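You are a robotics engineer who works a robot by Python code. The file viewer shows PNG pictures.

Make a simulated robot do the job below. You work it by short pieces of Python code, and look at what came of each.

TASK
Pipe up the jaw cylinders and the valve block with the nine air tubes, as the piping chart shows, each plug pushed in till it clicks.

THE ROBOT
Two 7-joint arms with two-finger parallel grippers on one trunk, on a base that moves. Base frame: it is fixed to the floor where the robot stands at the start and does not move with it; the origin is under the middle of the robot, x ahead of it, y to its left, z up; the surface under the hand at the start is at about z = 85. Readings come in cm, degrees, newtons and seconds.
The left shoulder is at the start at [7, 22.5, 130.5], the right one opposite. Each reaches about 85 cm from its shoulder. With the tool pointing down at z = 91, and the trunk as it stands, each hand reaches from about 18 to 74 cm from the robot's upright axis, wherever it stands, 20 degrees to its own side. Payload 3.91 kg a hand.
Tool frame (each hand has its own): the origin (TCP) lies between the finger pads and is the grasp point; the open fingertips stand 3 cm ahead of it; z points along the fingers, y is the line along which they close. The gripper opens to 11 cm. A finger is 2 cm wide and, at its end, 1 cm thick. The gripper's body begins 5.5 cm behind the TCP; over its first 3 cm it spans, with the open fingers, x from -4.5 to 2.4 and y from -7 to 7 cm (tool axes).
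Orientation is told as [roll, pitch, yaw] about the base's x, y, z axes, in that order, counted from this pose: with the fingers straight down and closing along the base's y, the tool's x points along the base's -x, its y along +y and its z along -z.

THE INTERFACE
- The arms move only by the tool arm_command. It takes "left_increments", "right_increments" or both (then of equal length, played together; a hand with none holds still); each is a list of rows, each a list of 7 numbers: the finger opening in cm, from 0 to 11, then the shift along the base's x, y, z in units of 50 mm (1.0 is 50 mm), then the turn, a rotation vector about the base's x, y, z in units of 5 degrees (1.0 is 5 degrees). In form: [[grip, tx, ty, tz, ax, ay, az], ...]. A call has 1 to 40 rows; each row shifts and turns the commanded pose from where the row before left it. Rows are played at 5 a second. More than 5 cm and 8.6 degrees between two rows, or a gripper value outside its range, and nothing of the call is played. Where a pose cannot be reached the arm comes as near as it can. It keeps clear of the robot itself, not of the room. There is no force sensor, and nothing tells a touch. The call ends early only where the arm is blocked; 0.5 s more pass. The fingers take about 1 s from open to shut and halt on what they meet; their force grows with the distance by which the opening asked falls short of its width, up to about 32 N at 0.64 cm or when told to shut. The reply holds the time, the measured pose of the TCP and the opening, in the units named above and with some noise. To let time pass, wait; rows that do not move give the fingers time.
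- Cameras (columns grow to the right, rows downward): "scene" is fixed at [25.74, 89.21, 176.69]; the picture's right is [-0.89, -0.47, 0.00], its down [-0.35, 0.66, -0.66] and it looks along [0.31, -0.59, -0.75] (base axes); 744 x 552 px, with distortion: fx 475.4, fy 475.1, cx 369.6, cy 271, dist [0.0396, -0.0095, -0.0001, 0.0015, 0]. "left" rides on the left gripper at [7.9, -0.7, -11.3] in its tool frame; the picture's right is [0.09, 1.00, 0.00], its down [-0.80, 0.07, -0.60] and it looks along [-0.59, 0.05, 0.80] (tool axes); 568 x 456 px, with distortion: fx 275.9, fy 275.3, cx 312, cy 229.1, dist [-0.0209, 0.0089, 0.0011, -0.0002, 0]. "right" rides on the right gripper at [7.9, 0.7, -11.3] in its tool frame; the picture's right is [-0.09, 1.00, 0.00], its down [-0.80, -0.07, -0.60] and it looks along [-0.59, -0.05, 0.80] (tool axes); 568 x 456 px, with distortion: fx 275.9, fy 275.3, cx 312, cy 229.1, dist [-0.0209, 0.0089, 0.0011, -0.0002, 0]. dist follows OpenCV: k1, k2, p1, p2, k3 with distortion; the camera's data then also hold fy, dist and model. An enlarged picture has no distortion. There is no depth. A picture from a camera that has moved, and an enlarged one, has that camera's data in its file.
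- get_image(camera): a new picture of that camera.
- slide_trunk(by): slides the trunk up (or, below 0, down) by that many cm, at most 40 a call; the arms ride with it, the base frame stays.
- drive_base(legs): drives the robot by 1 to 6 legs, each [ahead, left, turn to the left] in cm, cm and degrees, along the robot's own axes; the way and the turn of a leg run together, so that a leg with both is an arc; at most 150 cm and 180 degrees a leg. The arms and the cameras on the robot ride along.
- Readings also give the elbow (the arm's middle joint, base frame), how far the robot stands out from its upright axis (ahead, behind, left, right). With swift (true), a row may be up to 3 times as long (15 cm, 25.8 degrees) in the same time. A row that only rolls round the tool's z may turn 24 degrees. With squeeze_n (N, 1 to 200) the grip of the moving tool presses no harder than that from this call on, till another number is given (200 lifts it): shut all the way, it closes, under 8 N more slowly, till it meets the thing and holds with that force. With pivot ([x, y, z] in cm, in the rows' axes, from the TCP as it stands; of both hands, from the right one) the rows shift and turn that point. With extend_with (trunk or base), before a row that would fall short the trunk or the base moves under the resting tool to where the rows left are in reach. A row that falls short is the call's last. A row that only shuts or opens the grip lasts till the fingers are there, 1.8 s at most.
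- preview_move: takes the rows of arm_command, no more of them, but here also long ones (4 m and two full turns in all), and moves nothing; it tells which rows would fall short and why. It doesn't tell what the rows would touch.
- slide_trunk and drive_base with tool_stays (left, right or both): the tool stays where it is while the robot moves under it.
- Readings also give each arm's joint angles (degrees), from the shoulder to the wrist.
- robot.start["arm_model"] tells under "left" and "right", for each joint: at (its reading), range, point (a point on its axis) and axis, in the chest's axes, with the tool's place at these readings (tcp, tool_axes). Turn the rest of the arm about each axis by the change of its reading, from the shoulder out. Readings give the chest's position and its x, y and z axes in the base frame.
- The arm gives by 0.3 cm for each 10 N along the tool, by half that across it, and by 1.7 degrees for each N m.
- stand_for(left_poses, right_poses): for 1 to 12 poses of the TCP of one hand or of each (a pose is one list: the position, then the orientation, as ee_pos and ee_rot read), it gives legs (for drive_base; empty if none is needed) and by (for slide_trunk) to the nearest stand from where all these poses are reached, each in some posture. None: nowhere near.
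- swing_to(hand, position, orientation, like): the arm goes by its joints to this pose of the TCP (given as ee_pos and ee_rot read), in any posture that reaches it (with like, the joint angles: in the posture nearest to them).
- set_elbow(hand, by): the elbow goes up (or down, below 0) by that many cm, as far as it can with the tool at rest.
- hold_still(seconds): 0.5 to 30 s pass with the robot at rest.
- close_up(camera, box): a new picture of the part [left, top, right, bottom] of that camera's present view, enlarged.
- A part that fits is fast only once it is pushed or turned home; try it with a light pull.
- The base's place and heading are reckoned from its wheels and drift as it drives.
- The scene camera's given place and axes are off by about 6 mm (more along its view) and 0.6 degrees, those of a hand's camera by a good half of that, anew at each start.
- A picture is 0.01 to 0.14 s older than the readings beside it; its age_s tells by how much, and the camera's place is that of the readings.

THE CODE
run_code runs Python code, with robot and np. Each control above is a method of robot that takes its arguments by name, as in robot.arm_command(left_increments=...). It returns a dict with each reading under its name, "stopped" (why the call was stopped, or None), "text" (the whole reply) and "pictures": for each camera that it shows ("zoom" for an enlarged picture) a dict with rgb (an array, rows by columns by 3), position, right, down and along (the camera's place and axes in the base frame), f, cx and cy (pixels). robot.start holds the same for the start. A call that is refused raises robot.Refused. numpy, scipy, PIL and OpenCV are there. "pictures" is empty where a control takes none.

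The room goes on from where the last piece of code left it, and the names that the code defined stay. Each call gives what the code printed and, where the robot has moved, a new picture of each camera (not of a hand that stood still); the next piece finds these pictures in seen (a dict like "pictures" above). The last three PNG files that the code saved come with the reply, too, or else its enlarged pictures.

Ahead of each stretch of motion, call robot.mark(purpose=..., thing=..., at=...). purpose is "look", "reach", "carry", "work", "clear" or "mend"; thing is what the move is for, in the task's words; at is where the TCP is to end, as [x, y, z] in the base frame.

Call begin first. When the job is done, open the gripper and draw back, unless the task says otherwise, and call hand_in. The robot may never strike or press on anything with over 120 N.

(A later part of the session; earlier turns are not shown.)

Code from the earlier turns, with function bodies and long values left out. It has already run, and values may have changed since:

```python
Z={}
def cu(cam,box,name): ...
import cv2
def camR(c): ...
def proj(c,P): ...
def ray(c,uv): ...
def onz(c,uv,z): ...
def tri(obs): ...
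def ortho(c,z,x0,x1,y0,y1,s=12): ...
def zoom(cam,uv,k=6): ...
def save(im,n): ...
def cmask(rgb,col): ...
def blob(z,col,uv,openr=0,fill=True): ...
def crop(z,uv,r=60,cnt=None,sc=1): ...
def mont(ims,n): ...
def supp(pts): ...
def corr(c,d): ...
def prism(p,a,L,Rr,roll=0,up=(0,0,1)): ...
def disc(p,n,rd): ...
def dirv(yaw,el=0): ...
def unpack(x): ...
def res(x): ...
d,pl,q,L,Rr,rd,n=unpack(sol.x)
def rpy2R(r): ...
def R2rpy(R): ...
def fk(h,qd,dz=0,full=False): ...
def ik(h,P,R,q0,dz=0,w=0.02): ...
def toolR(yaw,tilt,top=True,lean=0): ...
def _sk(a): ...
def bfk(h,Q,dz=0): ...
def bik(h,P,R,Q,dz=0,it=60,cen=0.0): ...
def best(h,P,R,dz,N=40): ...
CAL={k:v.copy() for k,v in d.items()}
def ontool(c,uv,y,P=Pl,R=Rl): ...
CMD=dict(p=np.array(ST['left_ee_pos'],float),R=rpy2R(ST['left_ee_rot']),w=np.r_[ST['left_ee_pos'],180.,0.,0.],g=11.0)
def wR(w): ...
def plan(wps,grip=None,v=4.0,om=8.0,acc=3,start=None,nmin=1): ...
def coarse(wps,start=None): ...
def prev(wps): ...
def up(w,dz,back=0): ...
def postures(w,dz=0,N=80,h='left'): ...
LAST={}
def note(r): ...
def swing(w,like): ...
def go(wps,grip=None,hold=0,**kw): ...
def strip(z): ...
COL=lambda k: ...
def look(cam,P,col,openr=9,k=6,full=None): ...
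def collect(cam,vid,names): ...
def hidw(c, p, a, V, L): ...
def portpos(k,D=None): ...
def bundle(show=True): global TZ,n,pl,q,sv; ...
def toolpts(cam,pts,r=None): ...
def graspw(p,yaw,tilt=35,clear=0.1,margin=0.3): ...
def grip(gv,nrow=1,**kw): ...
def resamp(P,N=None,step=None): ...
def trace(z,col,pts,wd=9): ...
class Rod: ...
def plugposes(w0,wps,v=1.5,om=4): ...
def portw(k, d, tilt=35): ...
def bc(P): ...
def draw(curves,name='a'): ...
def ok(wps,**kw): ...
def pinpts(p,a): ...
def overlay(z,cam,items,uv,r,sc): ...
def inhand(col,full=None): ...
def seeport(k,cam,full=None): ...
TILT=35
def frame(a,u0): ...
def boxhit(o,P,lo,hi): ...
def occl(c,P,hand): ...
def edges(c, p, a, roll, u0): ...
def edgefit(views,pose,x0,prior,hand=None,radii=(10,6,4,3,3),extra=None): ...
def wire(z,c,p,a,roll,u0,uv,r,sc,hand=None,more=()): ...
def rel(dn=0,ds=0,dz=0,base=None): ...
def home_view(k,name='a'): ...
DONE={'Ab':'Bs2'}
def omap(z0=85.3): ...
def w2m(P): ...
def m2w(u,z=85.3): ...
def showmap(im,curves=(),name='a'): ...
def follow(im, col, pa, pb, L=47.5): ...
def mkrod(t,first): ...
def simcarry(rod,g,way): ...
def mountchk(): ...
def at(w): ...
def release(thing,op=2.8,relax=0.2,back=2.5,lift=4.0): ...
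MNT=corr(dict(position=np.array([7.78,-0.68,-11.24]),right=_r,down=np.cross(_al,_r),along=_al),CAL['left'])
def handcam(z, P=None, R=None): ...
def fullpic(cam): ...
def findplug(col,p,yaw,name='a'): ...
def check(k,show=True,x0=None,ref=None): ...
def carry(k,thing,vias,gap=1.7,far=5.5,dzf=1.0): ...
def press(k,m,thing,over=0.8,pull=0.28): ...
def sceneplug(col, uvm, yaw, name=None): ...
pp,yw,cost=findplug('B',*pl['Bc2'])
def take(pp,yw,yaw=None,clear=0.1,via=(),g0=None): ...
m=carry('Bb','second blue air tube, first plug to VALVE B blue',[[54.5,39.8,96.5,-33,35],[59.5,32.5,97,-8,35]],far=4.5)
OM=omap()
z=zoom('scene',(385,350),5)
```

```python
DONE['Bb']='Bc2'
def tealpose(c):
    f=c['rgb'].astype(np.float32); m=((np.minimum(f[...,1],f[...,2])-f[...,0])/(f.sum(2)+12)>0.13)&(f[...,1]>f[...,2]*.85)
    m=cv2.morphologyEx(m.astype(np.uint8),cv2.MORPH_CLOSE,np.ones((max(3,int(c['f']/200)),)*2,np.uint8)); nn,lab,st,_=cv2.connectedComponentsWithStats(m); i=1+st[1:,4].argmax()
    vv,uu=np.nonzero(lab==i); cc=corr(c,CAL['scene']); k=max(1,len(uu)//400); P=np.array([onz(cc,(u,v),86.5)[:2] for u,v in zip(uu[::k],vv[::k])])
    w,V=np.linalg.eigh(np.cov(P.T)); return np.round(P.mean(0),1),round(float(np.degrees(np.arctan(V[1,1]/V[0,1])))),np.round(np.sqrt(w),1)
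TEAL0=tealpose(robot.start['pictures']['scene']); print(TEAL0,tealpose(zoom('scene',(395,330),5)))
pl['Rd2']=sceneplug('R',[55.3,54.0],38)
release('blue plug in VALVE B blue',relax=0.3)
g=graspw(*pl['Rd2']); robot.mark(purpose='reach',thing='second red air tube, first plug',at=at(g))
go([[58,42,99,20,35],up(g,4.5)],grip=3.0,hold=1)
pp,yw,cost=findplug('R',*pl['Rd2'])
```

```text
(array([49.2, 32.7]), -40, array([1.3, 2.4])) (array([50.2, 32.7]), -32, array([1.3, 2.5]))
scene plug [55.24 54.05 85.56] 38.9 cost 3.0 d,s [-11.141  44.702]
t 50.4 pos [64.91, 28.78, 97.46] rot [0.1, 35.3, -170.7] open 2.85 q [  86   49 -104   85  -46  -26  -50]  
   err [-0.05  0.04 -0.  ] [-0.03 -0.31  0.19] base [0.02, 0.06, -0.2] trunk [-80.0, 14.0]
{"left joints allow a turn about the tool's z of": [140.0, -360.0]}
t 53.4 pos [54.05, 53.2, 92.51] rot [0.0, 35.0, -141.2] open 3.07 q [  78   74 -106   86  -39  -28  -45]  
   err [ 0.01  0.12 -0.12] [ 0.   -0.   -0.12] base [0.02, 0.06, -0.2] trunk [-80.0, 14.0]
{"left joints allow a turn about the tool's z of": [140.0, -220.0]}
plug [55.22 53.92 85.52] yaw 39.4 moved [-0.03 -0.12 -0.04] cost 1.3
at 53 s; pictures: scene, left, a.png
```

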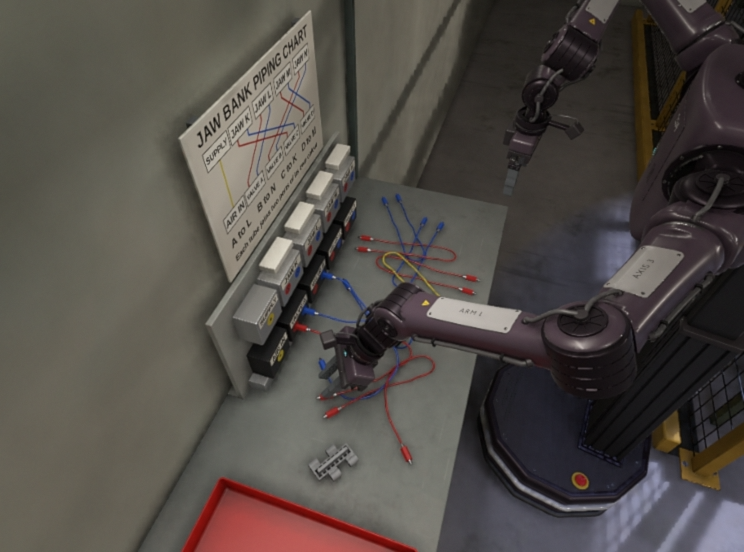

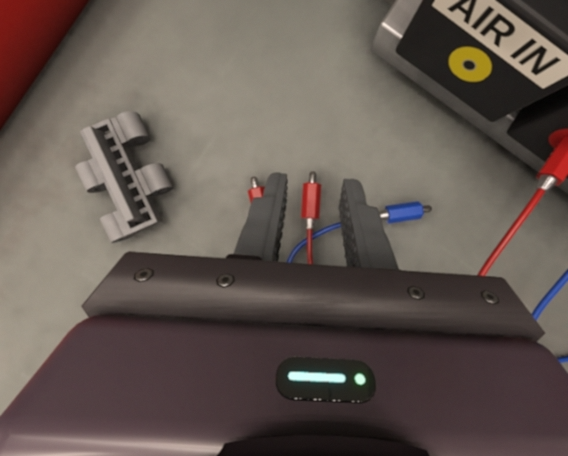

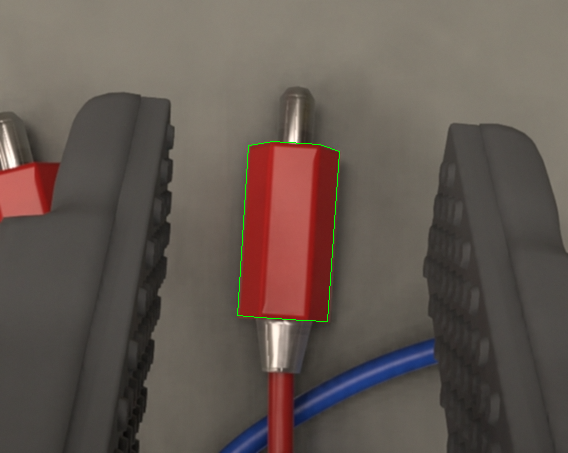

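```python
g=take(pp,yw)
def held(lo=1.1,hi=1.4):
    o=LAST['left_opening']; good=lo<o<hi
    if not good: print('GRIP DOUBTFUL',o)
    return good
if held():
    m=carry('Br','second red air tube, first plug to VALVE B red',[[55.5,48,97,26,35],[59.5,37,97.3,11,35]],far=4.5,dzf=1.3)
    OM=omap(); showmap(OM,name='b'); print(TEAL0,tealpose(zoom('scene',(395,330),5)))
```

```text
t 55.3 pos [53.95, 52.87, 88.15] rot [0.0, 34.8, -140.7] open 1.24 q [  76   69 -111   81  -33  -27  -43]  
   err [-0.04 -0.04  0.02] [-0.13  0.15 -0.11] base [0.02, 0.06, -0.2] trunk [-80.0, 14.0]
{"left joints allow a turn about the tool's z of": [140.0, -230.0]}
t 58.0 pos [65.15, 33.48, 93.46] rot [-0.2, 34.9, -171.0] open 1.24 q [  83   51 -107   80  -38  -22  -57]  
   err [-0.05  0.04 -0.01] [0.15 0.12 0.06] base [0.02, 0.06, -0.2] trunk [-80.0, 14.0]
{"left joints allow a turn about the tool's z of": [130.0, -360.0]}
hand shift [-0.05  0.05] scene port px [-0.4  0.4]
in hand [fwd,left,up,yaw,pitch,roll] [ 0.13 -0.05 -0.11 -0.17  2.31  1.32] alts [(-0.02, -44), (-0.02, -43), (-0.02, -44), (-0.02, -41)]
tip-port [n,s,z] [-0.72 -0.01 -0.07] shoulder gap 1.62 axis yaw,el -0.2 2.3
(array([49.2, 32.7]), -40, array([1.3, 2.4])) (array([50.8, 31.7]), -16, array([1.1, 2.3]))
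at 59 s; pictures: scene, left, a.png, b.png
```

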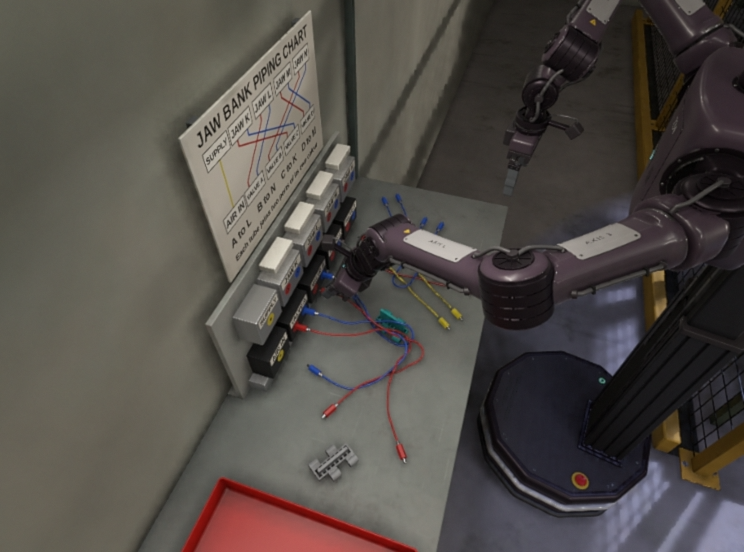

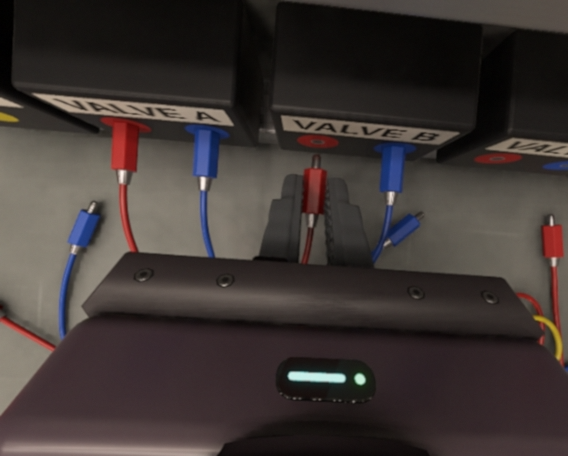

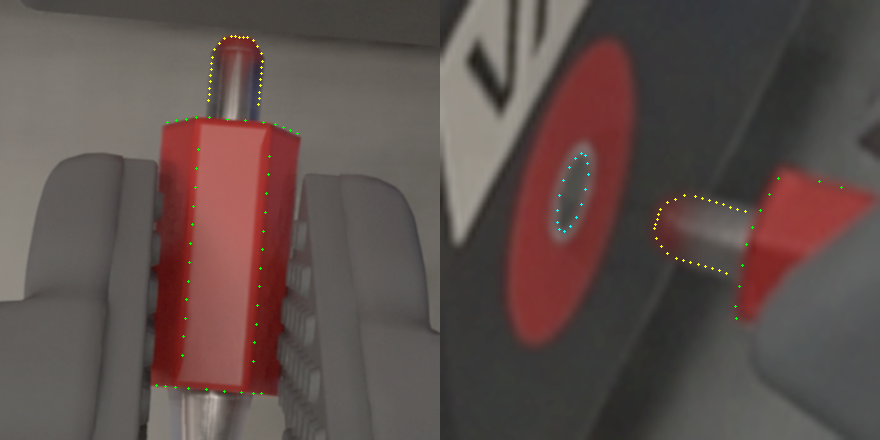

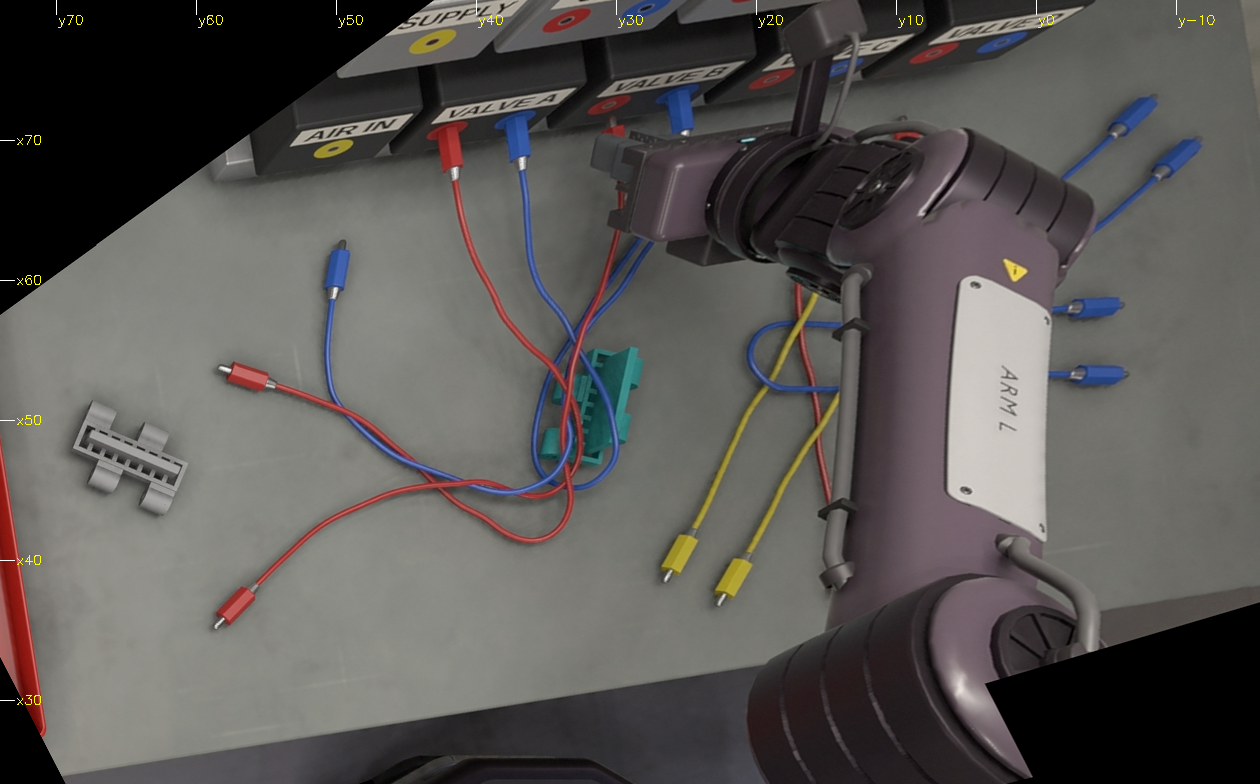

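```python
press('Br',m,'red plug into VALVE B red')
z=zoom('scene',(385,335),6); save(z['rgb'],'b'); print(TEAL0,tealpose(z))
s0=robot.start['pictures']['scene']; zc=corr(z,CAL['scene'])
# start picture warped into the same enlarged view
uu,vv=np.meshgrid(np.arange(744),np.arange(552)); D=np.c_[(uu.ravel()-z['cx'])/z['f'],(vv.ravel()-z['cy'])/z['f'],np.ones(uu.size)]@camR(z)*100+z['position']
u=proj(s0,D).reshape(552,744,2).astype(np.float32); save(cv2.remap(s0['rgb'],u[...,0],u[...,1],cv2.INTER_CUBIC),'c')
```

```text
t 61.1 pos [66.79, 33.87, 93.55] rot [-0.1, 34.1, -171.0] open 1.24 q [  82   47 -106   73  -39  -18  -59]  
   err [-0.8   0.04  0.01] [-0.06  0.9   0.01] base [0.0, 0.06, -0.2] trunk [-80.0, 14.0]
{"left joints allow a turn about the tool's z of": [130.0, -360.0]}
lag under push 0.79 chest x 0.07
t 62.2 pos [66.68, 33.83, 93.48] rot [0.1, 35.0, -170.9] open 1.24 q [  82   49 -107   76  -37  -20  -58]  
   err [ 0.15  0.17 -0.06] [-0.08 -0.01 -0.01] base [0.06, 0.07, -0.2] trunk [-80.0, 14.0]
{"left joints allow a turn about the tool's z of": [130.0, -360.0]}
lag under pull -0.18 chest x 0.73
(array([49.2, 32.7]), -40, array([1.3, 2.4])) (array([51.1, 31.6]), -11, array([1.3, 2.1]))
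at 62 s; pictures: scene, left, a.png, b.png, c.png
```

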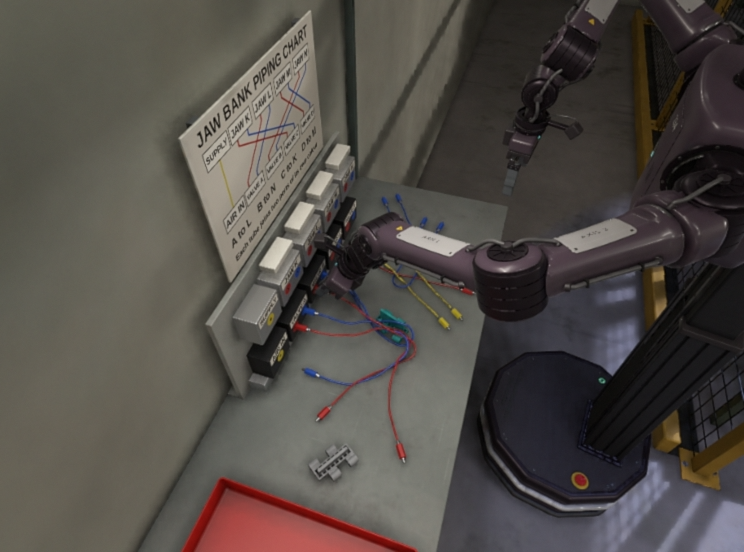

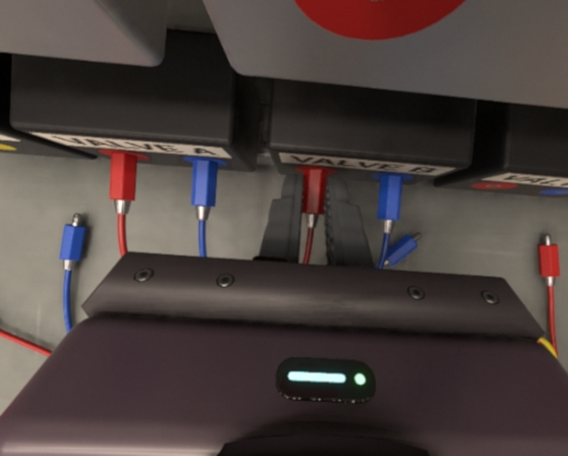

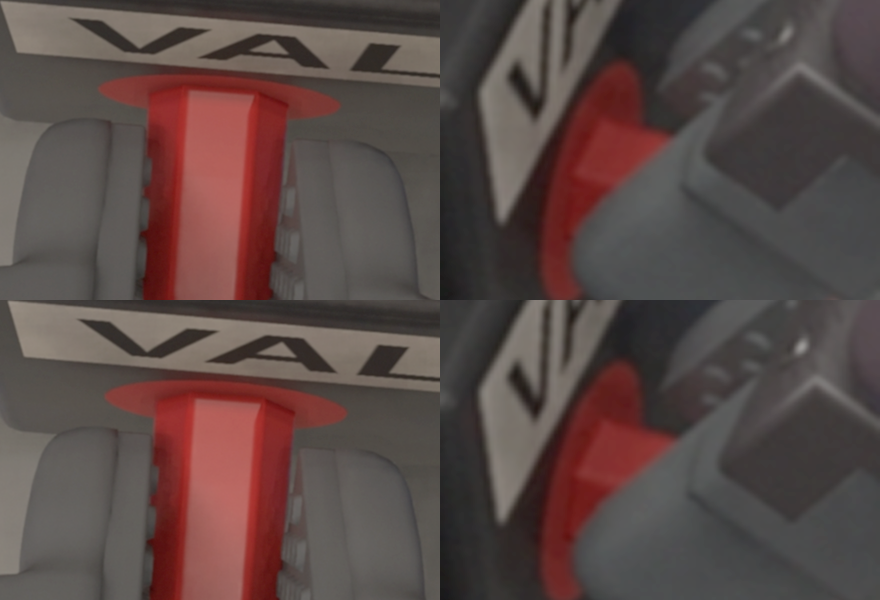

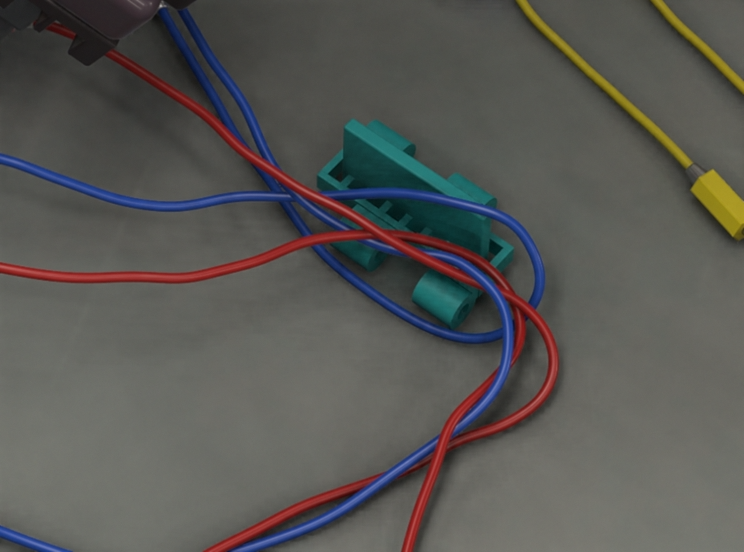

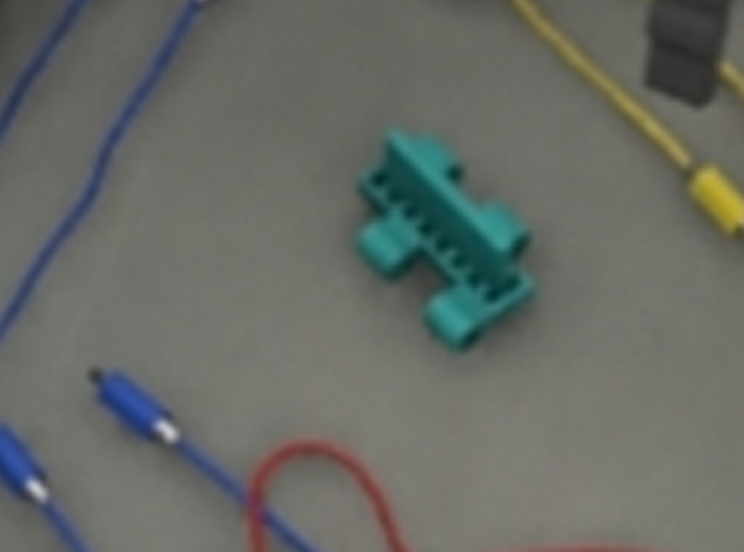

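```python
DONE['Br']='Rd2'
ZT1=z
fa,fb=onz(zc,(355,123),89.0),onz(zc,(490,214),89.0); print(fa,fb,np.degrees(np.arctan2(*(fa-fb)[1::-1])))
print('start',onz(zc,(392,133),89.0),onz(zc,(514,255),89.0))
release('red plug in VALVE B red',relax=0.25)
robot.mark(purpose='mend',thing='teal part that the tubes drag: set it aside',at=[50.5,31.5,90.5])
go([[51,32.3,97,-17,35]],grip=2.6,hold=1)
Z['h']=zoom('left',(312,205),2.6); save(Z['h']['rgb'],'a')
```

```text
[53.769 31.084 89.   ] [47.427 32.541 89.   ] -12.942360872748063
start [52.304 30.86  89.   ] [45.881 33.796 89.   ]
t 64.1 pos [64.38, 33.19, 97.53] rot [0.1, 34.8, -170.7] open 2.85 q [  86   54 -105   86  -43  -22  -56]  
   err [ 0.08 -0.12 -0.01] [-0.11  0.18  0.19] base [0.02, 0.06, -0.2] trunk [-80.0, 14.0]
{"left joints allow a turn about the tool's z of": [130.0, -360.0]}
t 66.3 pos [50.93, 32.4, 97.01] rot [0.0, 35.0, 162.9] open 2.64 q [  85   80 -108  112  -33  -16  -85]  
   err [-0.07  0.1   0.01] [-0.  -0.  -0.1] base [0.02, 0.06, -0.2] trunk [-80.0, 14.0]
{"left joints allow a turn about the tool's z of": [90.0, -250.0]}
at 66 s; pictures: scene, left, a.png
```

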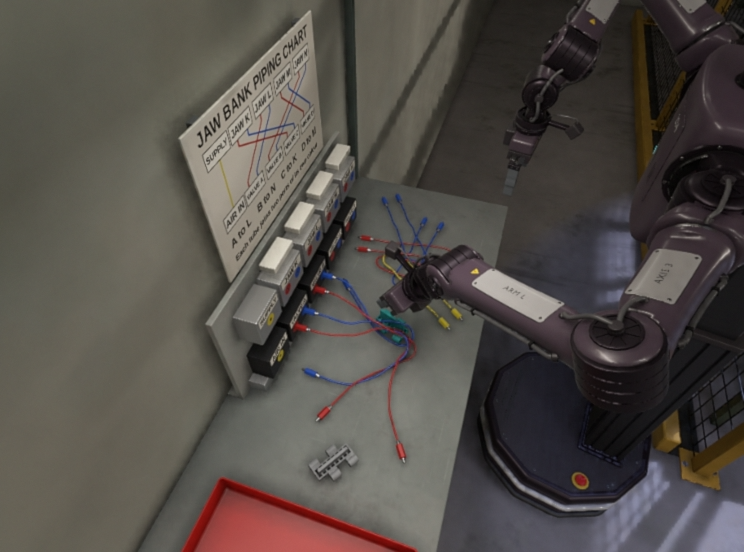

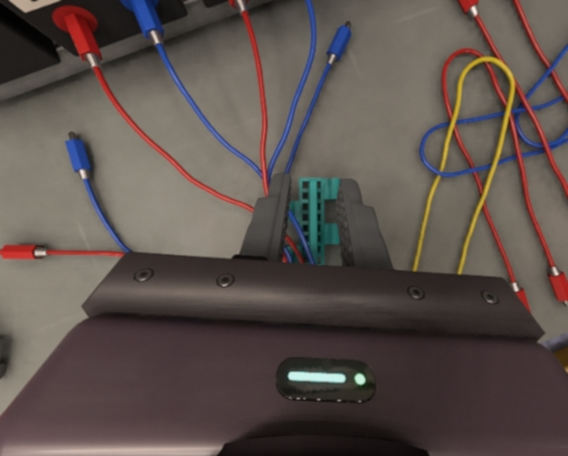

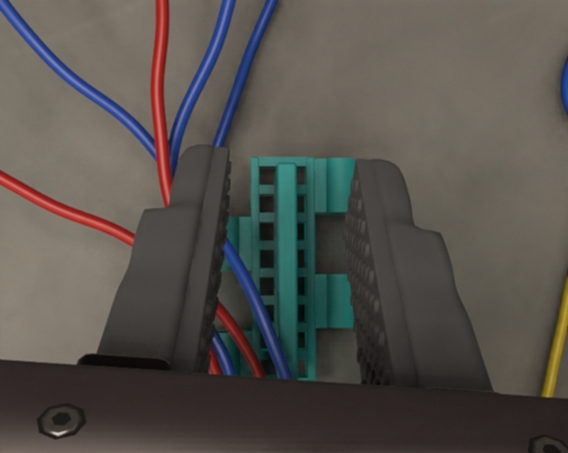

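```python
zs=zoom('scene',(392,325),6); zh=zoom('left',(312,212),4.5)
save(np.hstack([crop(zs,(372,276),130,None,2)[34:487],zh['rgb']]),'a')
ch=handcam(Z['h']); c1=corr(ZT1,CAL['scene'])
print('rib front-left top',tri([(ch,(279,164)),(c1,(345,127))])); print('rib front-right top',tri([(ch,(297,165)),(c1,(358,119))]))
print('frame front-left top',tri([(ch,(252,156)),(c1,(317,180))]))
```

```text
rib front-left top (array([53.996, 31.475, 89.072]), [0.006304230775854553, 0.006304230775884837])
rib front-right top (array([53.785, 30.925, 89.075]), [0.05902548740811495, 0.05902548740812159])
frame front-left top (array([54.881, 32.105, 85.808]), [0.024122444346702986, 0.02412244434669409])
at 66 s; pictures: a.png
```

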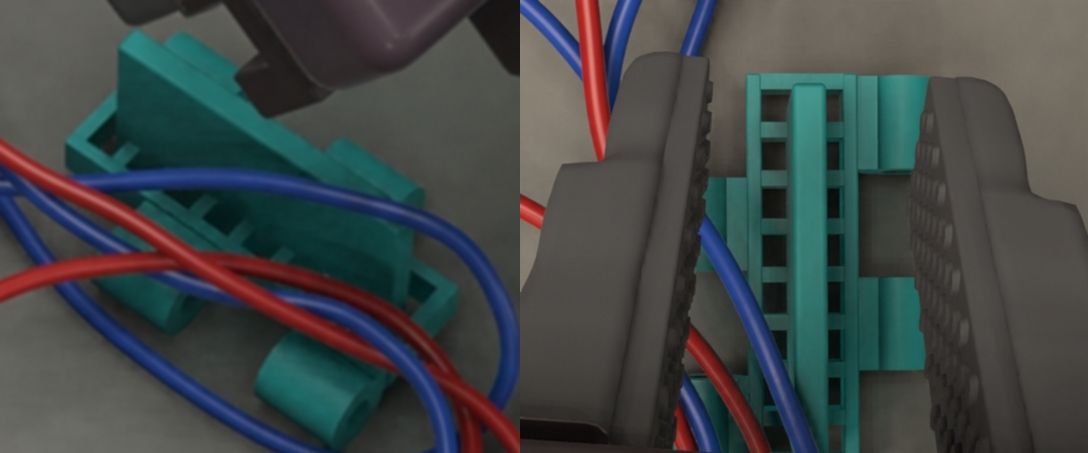

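```python
ty=-13.5; ta=dirv(ty); tr=dirv(ty-90)
tg=np.r_[np.array([53.89,31.2,0])-ta*(1.2+0.9)+[0,0,87.3+3.03],ty,35]
print(ok([up(tg,3),tg,tg+np.r_[tr*5+ta*1.5+[0,0,1.2],0,0],tg+np.r_[tr*5+ta*1.5+[0,0,10],0,0],[57,48,101,ty,35],[59.6,63.7,94,ty,35],[59.6,63.7,90.33,ty,35]]))
go([up(tg,3.0,-0.2),tg],grip=1.9,v=2.0,acc=2,hold=1)
grip(0,squeeze_n=14)
z=zoom('left',(314,205),4); save(z['rgb'],'a')
if 0.3<LAST['left_opening']<0.8:
    go([tg+np.r_[tr*.8+ta*.5+[0,0,.5],0,0],tg+np.r_[tr*5+ta*1.5+[0,0,1.4],0,0]],v=1.6,acc=2)
    z=zoom('scene',(385,320),5); save(z['rgb'],'b')
```

```text
True
t 68.0 pos [51.94, 31.96, 90.25] rot [-0.1, 34.9, 166.6] open 1.95 q [  80   72 -116  105  -21  -19  -83]  
   err [ 0.09  0.27 -0.08] [0.1  0.08 0.16] base [0.02, 0.06, -0.2] trunk [-80.0, 14.0]
{"left joints allow a turn about the tool's z of": [100.0, -260.0]}
t 69.8 pos [51.73, 31.84, 90.31] rot [-0.1, 35.0, 166.6] open 0.51 q [  80   72 -115  105  -21  -19  -83]  
   err [-0.12  0.15 -0.02] [ 0.08 -0.02  0.16] base [0.02, 0.06, -0.2] trunk [-80.0, 14.0]
{"left joints allow a turn about the tool's z of": [100.0, -260.0]}
t 71.3 pos [52.03, 26.58, 91.77] rot [0.1, 35.1, 166.6] open 0.54 q [  80   67 -113  109  -26  -26  -77]  
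   err [-0.11  0.1   0.04] [-0.1  -0.08  0.04] base [0.02, 0.06, -0.2] trunk [-80.0, 14.0]
{"left joints allow a turn about the tool's z of": [100.0, -260.0]}
at 71 s; pictures: scene, left, a.png, b.png
```

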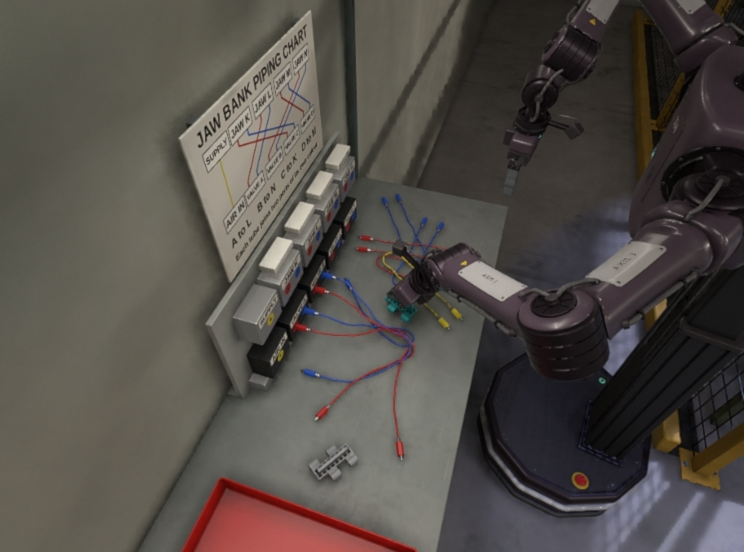

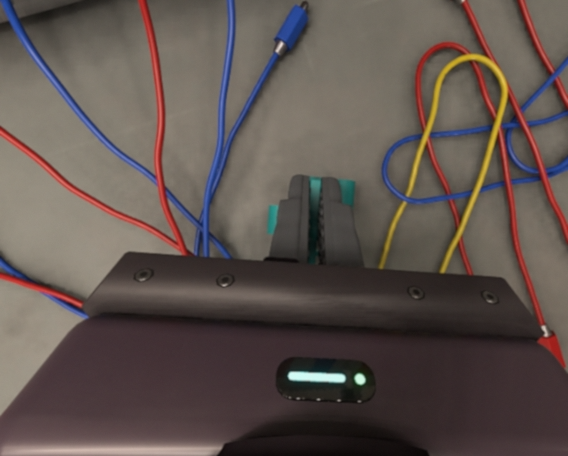

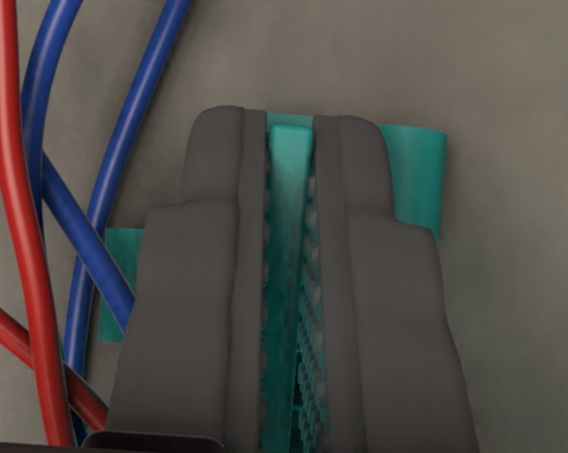

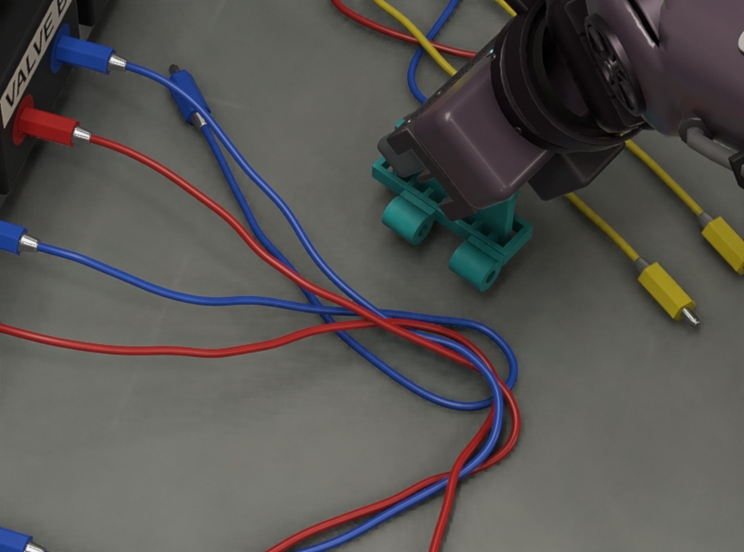

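```python
TPARK=np.array([61.0,65.0,90.36,ty,35])
robot.mark(purpose='mend',thing='teal part: set it down clear of the tubes',at=at(TPARK))
way=[[52.3,26.8,98,ty,35],[54,36,101.5,ty,35],[59,58,100,ty,35],up(TPARK,3),TPARK]
if ok(way):
    go(way,hold=1,acc=4)
    z=zoom('scene',proj(corr(fullpic('scene'),CAL['scene']),[60,65,86])[0],5); save(z['rgb'],'b')
    pl['Bs1']=sceneplug('B',[66.15,25.96],-36)
    OM=omap(); showmap(OM)
```

```text
left hand would fall short: row 15, 16 (row 15: the arm is stretched; short by 1.0 cm and 0.0 degrees; the last pose is in reach with the trunk moved by -5.0 cm; with extend_with the robot looks for a place from which the rows are in reach)
at 71 s; pictures: scene
```

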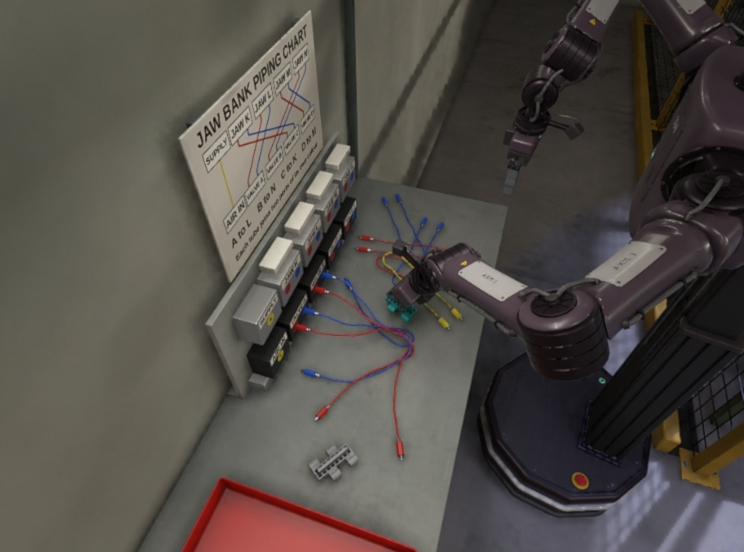

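```python
TPARK=np.array([60.8,65.3,90.36,25,35])
robot.mark(purpose='mend',thing='teal part: set it down clear of the tubes',at=at(TPARK))
way=[[52.3,26.8,98,ty,35],[54,36,101.5,-3,35],[59,58,100,21,35],up(TPARK,3),TPARK]
if ok(way):
    go(way,hold=1,acc=4)
    z=zoom('scene',proj(corr(fullpic('scene'),CAL['scene']),[60,65,86])[0],5); save(z['rgb'],'b')
    OM=omap(); showmap(OM)
```

```text
t 75.6 pos [60.84, 65.17, 90.34] rot [-0.1, 35.0, -154.9] open 0.54 q [  72   58 -107   40  -27    6  -69]  
   err [ 0.04 -0.13 -0.02] [0.07 0.03 0.16] base [0.02, 0.06, -0.2] trunk [-80.0, 14.0]
{"left joints allow a turn about the tool's z of": [130.0, -360.0]}
at 76 s; pictures: scene, left, b.png, a.png
```

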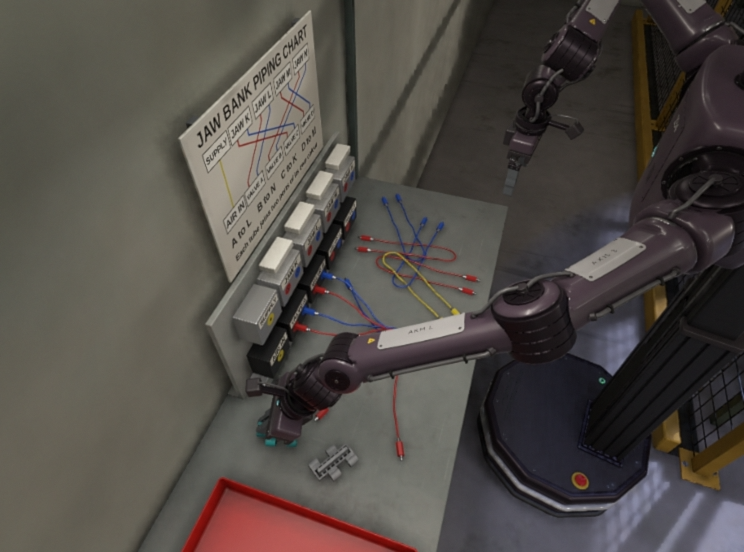

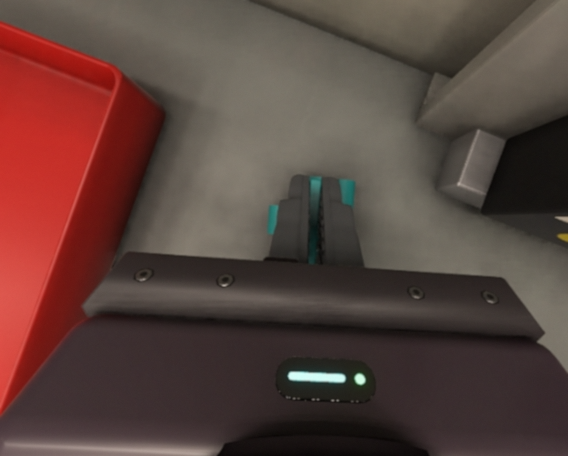

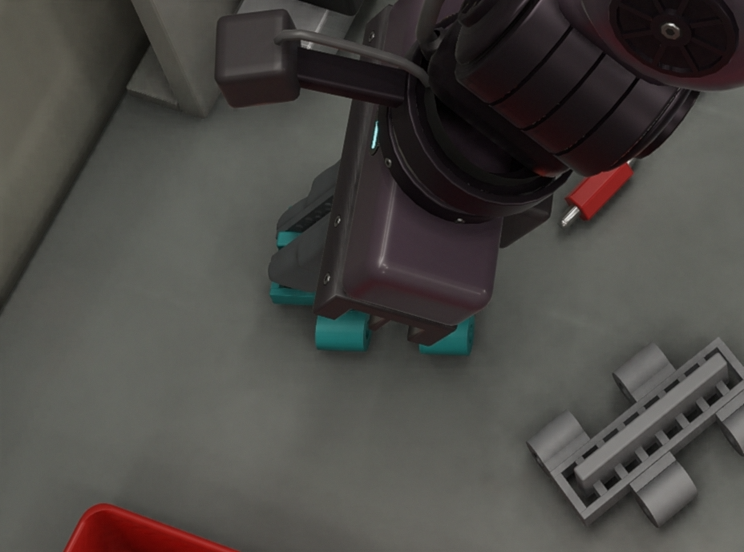

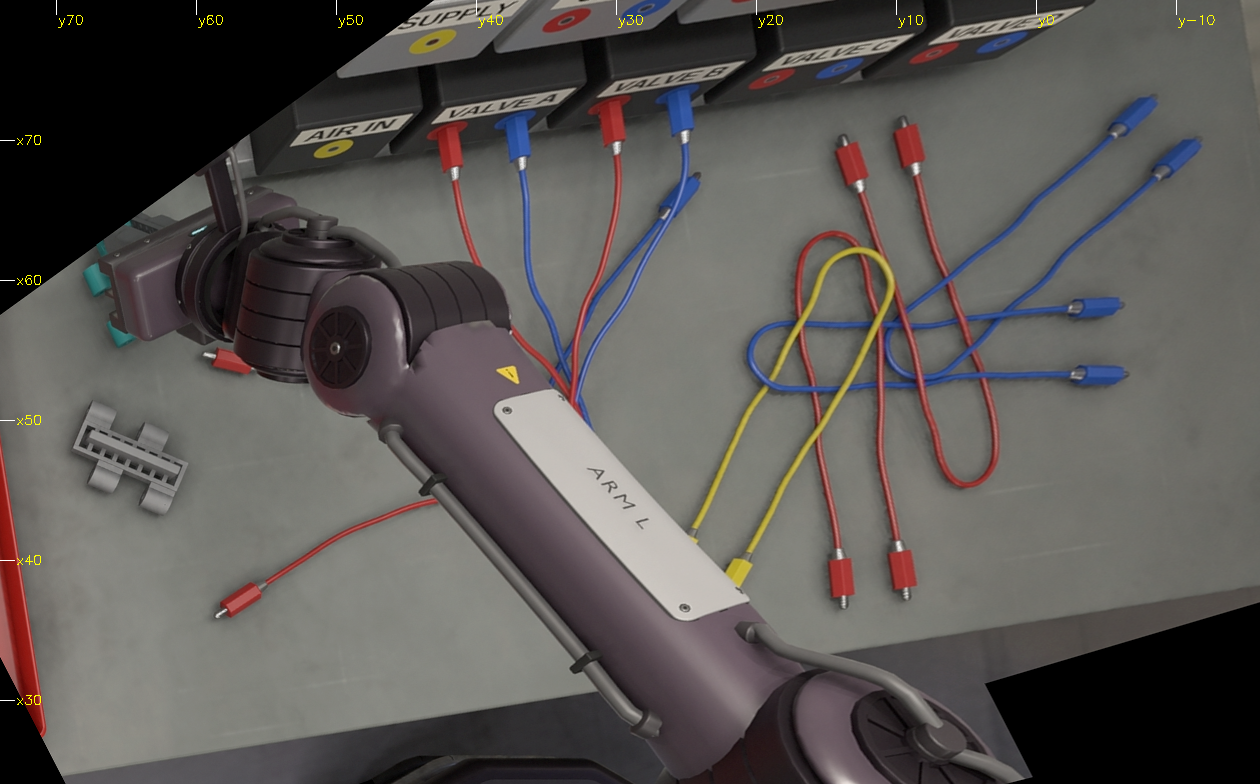

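```python
robot.mark(purpose='clear',thing='teal part',at=at(up(TPARK,6)))
e=dict(CMD); e['g']=2.6; rows,e2,_=plan([up(TPARK,5,1)],start=e,v=2.5,acc=2)
r=robot.arm_command(left_increments=[[2.6,0,0,0,0,0,0]]+rows,squeeze_n=200); CMD.update(e2); note(r)
pl['Bs1']=(np.array([66.2,25.85,85.56]),-38.)
def side(w,dl): w=np.array(w,float).copy(); w[:3]+=dl*dirv(w[3]+90); return w
g=graspw(pl['Bs1'][0]-0.45*dirv(-38)+0.45*dirv(-19),-19); hov=side(up(g,6,3.2),-1.3)
robot.mark(purpose='reach',thing='first blue air tube, second plug',at=at(g))
way=[[59,52,100,12,35],[60.5,30,99.5,-15,35],hov]
if ok(way+[g]):
    go(way,hold=1); pp,yw,cost=findplug('B',*pl['Bs1']); z=zoom('left',(300,170),2.5); save(z['rgb'],'b')
```

```text
t 77.5 pos [59.89, 64.95, 95.33] rot [-0.2, 34.8, -154.9] open 2.63 q [  80   66 -106   52  -34    1  -72]  
   err [-0.    0.07 -0.03] [0.06 0.25 0.21] base [0.02, 0.06, -0.2] trunk [-80.0, 14.0]
{"left joints allow a turn about the tool's z of": [120.0, -360.0]}
t 81.1 pos [61.37, 26.54, 94.07] rot [-0.1, 35.0, 160.9] open 2.63 q [  85   56 -110   91  -31  -12  -79]  
   err [ 0.    0.25 -0.06] [ 0.08 -0.03 -0.04] base [0.02, 0.06, -0.2] trunk [-80.0, 14.0]
{"left joints allow a turn about the tool's z of": [110.0, -360.0]}
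plug [65.82 25.45 85.14] yaw -37.9 moved [-0.38 -0.4  -0.42] cost 6.5
at 81 s; pictures: scene, left, a.png, b.png
```

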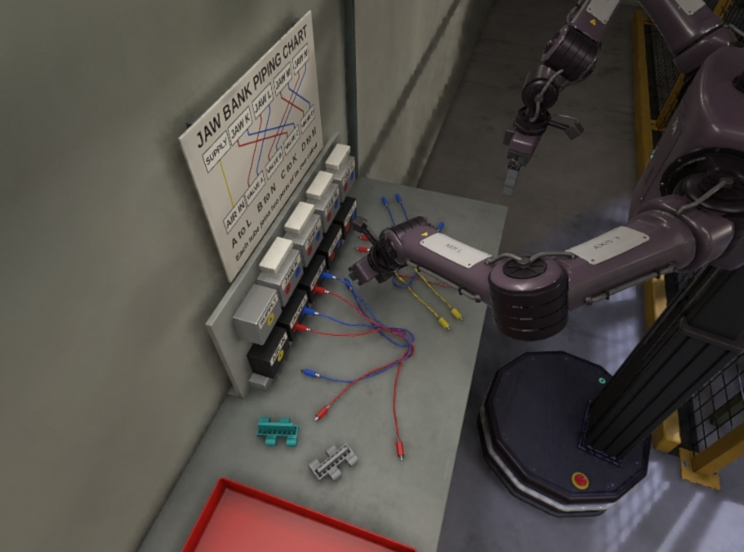

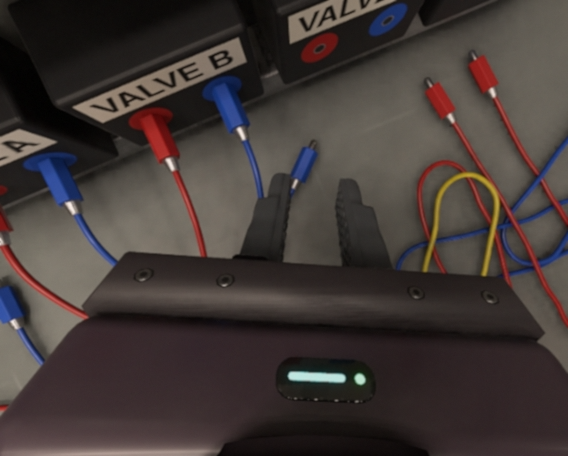

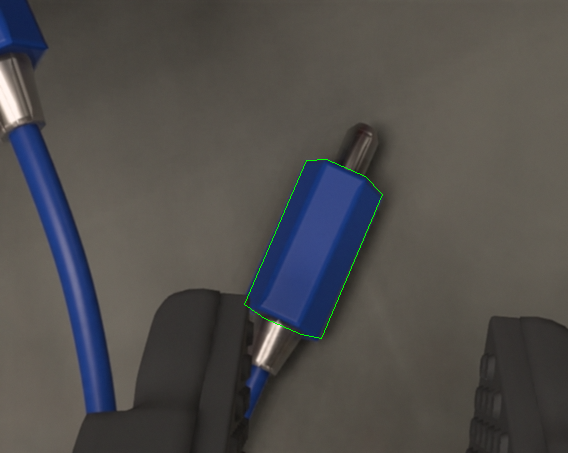

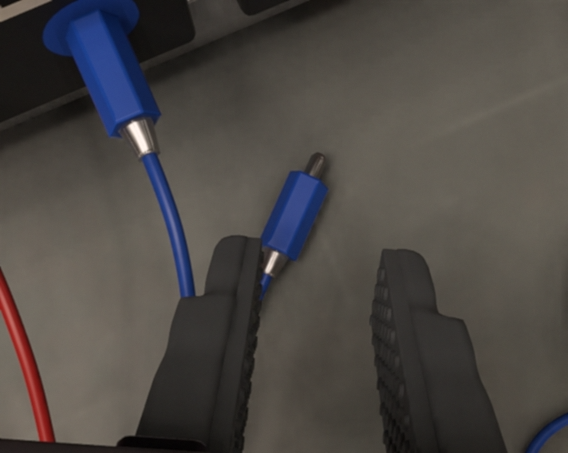

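```python
def flat(pp):
    o=CMD['p']+CMD['R']@MNT['position']; return o+(pp-o)*(85.56-o[2])/(pp[2]-o[2])
pp=flat(pp); print(pp)
g=take(pp,yw,yaw=-20,via=[lambda g:side(up(g,2.6,1.5),-0.8),lambda g:up(g,1.25,0.2)])
```

```text
[65.742 25.476 85.56 ]
t 83.1 pos [64.27, 26.25, 88.25] rot [0.3, 35.0, 160.2] open 1.24 q [  78   47 -111   76  -24   -7  -82]  
   err [-0.05  0.11  0.12] [-0.23  0.08  0.03] base [0.02, 0.06, -0.2] trunk [-80.0, 14.0]
{"left joints allow a turn about the tool's z of": [110.0, -360.0]}
at 83 s; pictures: scene, left, a.png
```

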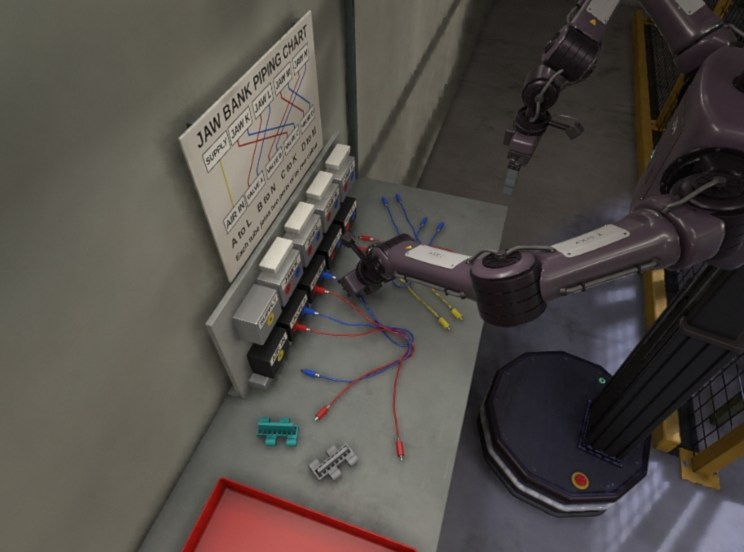

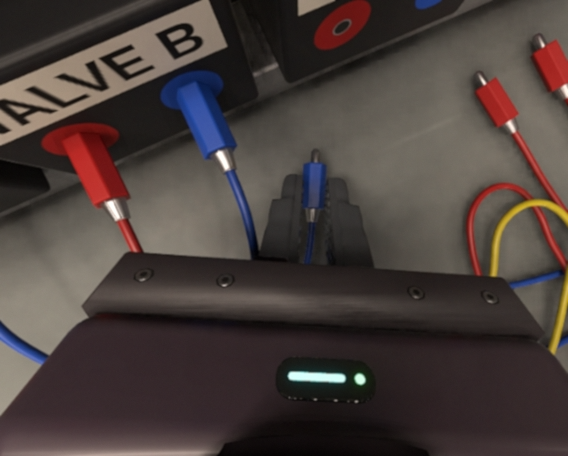

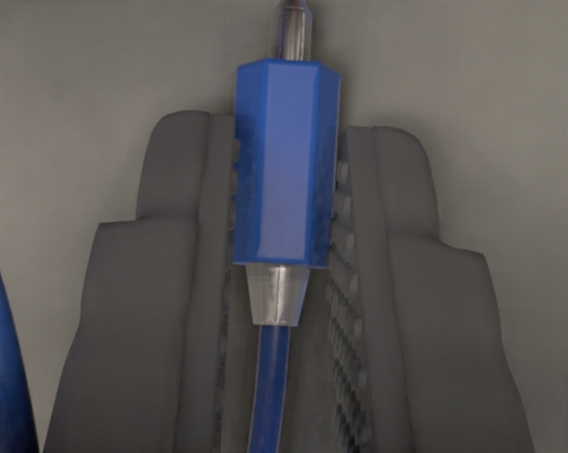

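```python
def carry(k,thing,vias,gap=1.7,far=5.5,dzf=1.0,lift=None,**kw):
    robot.mark(purpose='carry',thing=thing,at=at(portw(k,0,TILT)))
    way=[up(CMD['w'],3.5) if lift is None else lift]+vias+[up(portw(k,far,TILT),dzf),portw(k,gap,TILT)]
    if not ok(way+[portw(k,-1,TILT)]): return None
    go(way,hold=1,**kw); return check(k)
m=carry('Lb','first blue air tube, second plug to JAW L blue',[[60.8,26.5,100,-5,35]],gap=2.1,far=5,dzf=-0.6,lift=side(up(g,3.5,1.5),-0.4),v=3.2)
z=zoom('scene',(355,310),3.3); save(z['rgb'],'b')
```

```text
t 85.4 pos [65.54, 28.94, 106.52] rot [-0.1, 34.9, -171.2] open 1.24 q [ 94  50 -99  88 -59 -22 -48]  
   err [0.01 0.11 0.03] [ 0.07  0.11 -0.19] base [0.02, 0.06, -0.2] trunk [-80.0, 14.0]
{"left joints allow a turn about the tool's z of": [140.0, -360.0]}
hand shift [0.1  0.13] scene port px [0.  0.3]
in hand [fwd,left,up,yaw,pitch,roll] [ 0.43 -0.02 -0.06  1.6   2.13  4.63] alts [(0.02, -43), (0.03, -43), (0.02, -43), (0.03, -41)]
tip-port [n,s,z] [-0.67  0.17 -0.03] shoulder gap 1.57 axis yaw,el 1.6 2.1
at 85 s; pictures: scene, left, a.png, b.png
```

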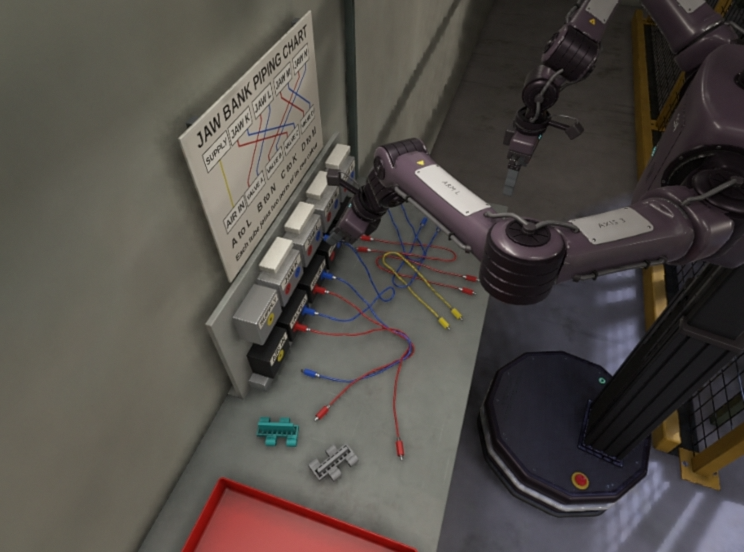

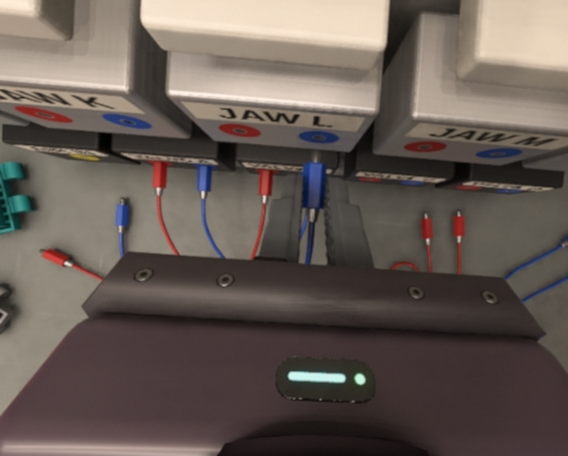

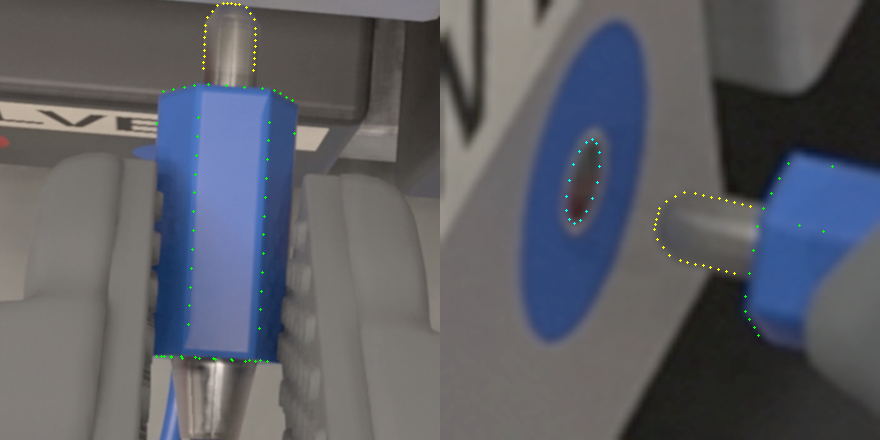

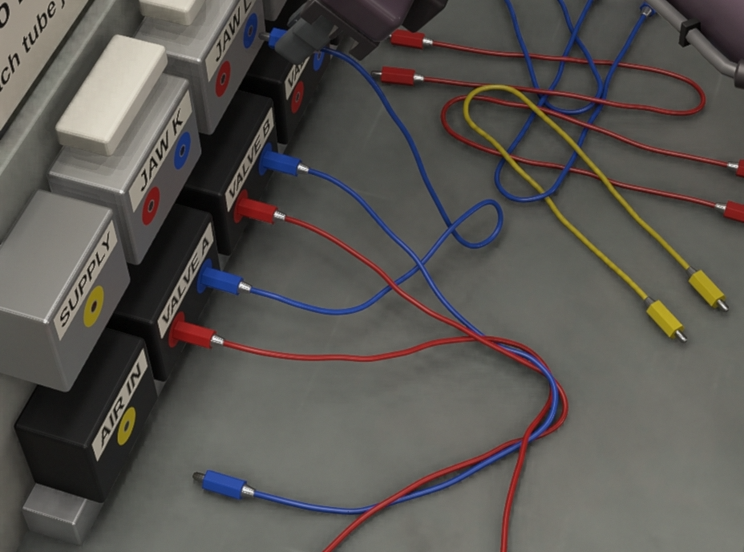

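```python
press('Lb',m,'blue plug into JAW L blue',over=0.85)
OM=omap(); showmap(OM,name='b')
```

```text
t 87.3 pos [67.34, 29.11, 106.53] rot [-0.4, 34.0, -171.5] open 1.24 q [  95   46 -100   81  -58  -19  -50]  
   err [-0.61  0.07  0.01] [ 0.17  1.04 -0.32] base [0.0, 0.06, -0.2] trunk [-80.0, 14.0]
{"left joints allow a turn about the tool's z of": [140.0, -360.0]}
lag under push 0.59 chest x 0.1
t 88.4 pos [67.13, 29.04, 106.46] rot [-0.3, 35.1, -171.1] open 1.24 q [  95   48 -100   84  -58  -21  -49]  
   err [ 0.3   0.18 -0.06] [ 0.26 -0.06  0.02] base [0.06, 0.07, -0.2] trunk [-80.0, 14.0]
{"left joints allow a turn about the tool's z of": [140.0, -360.0]}
lag under pull -0.32 chest x 0.61
at 88 s; pictures: scene, left, a.png, b.png
```

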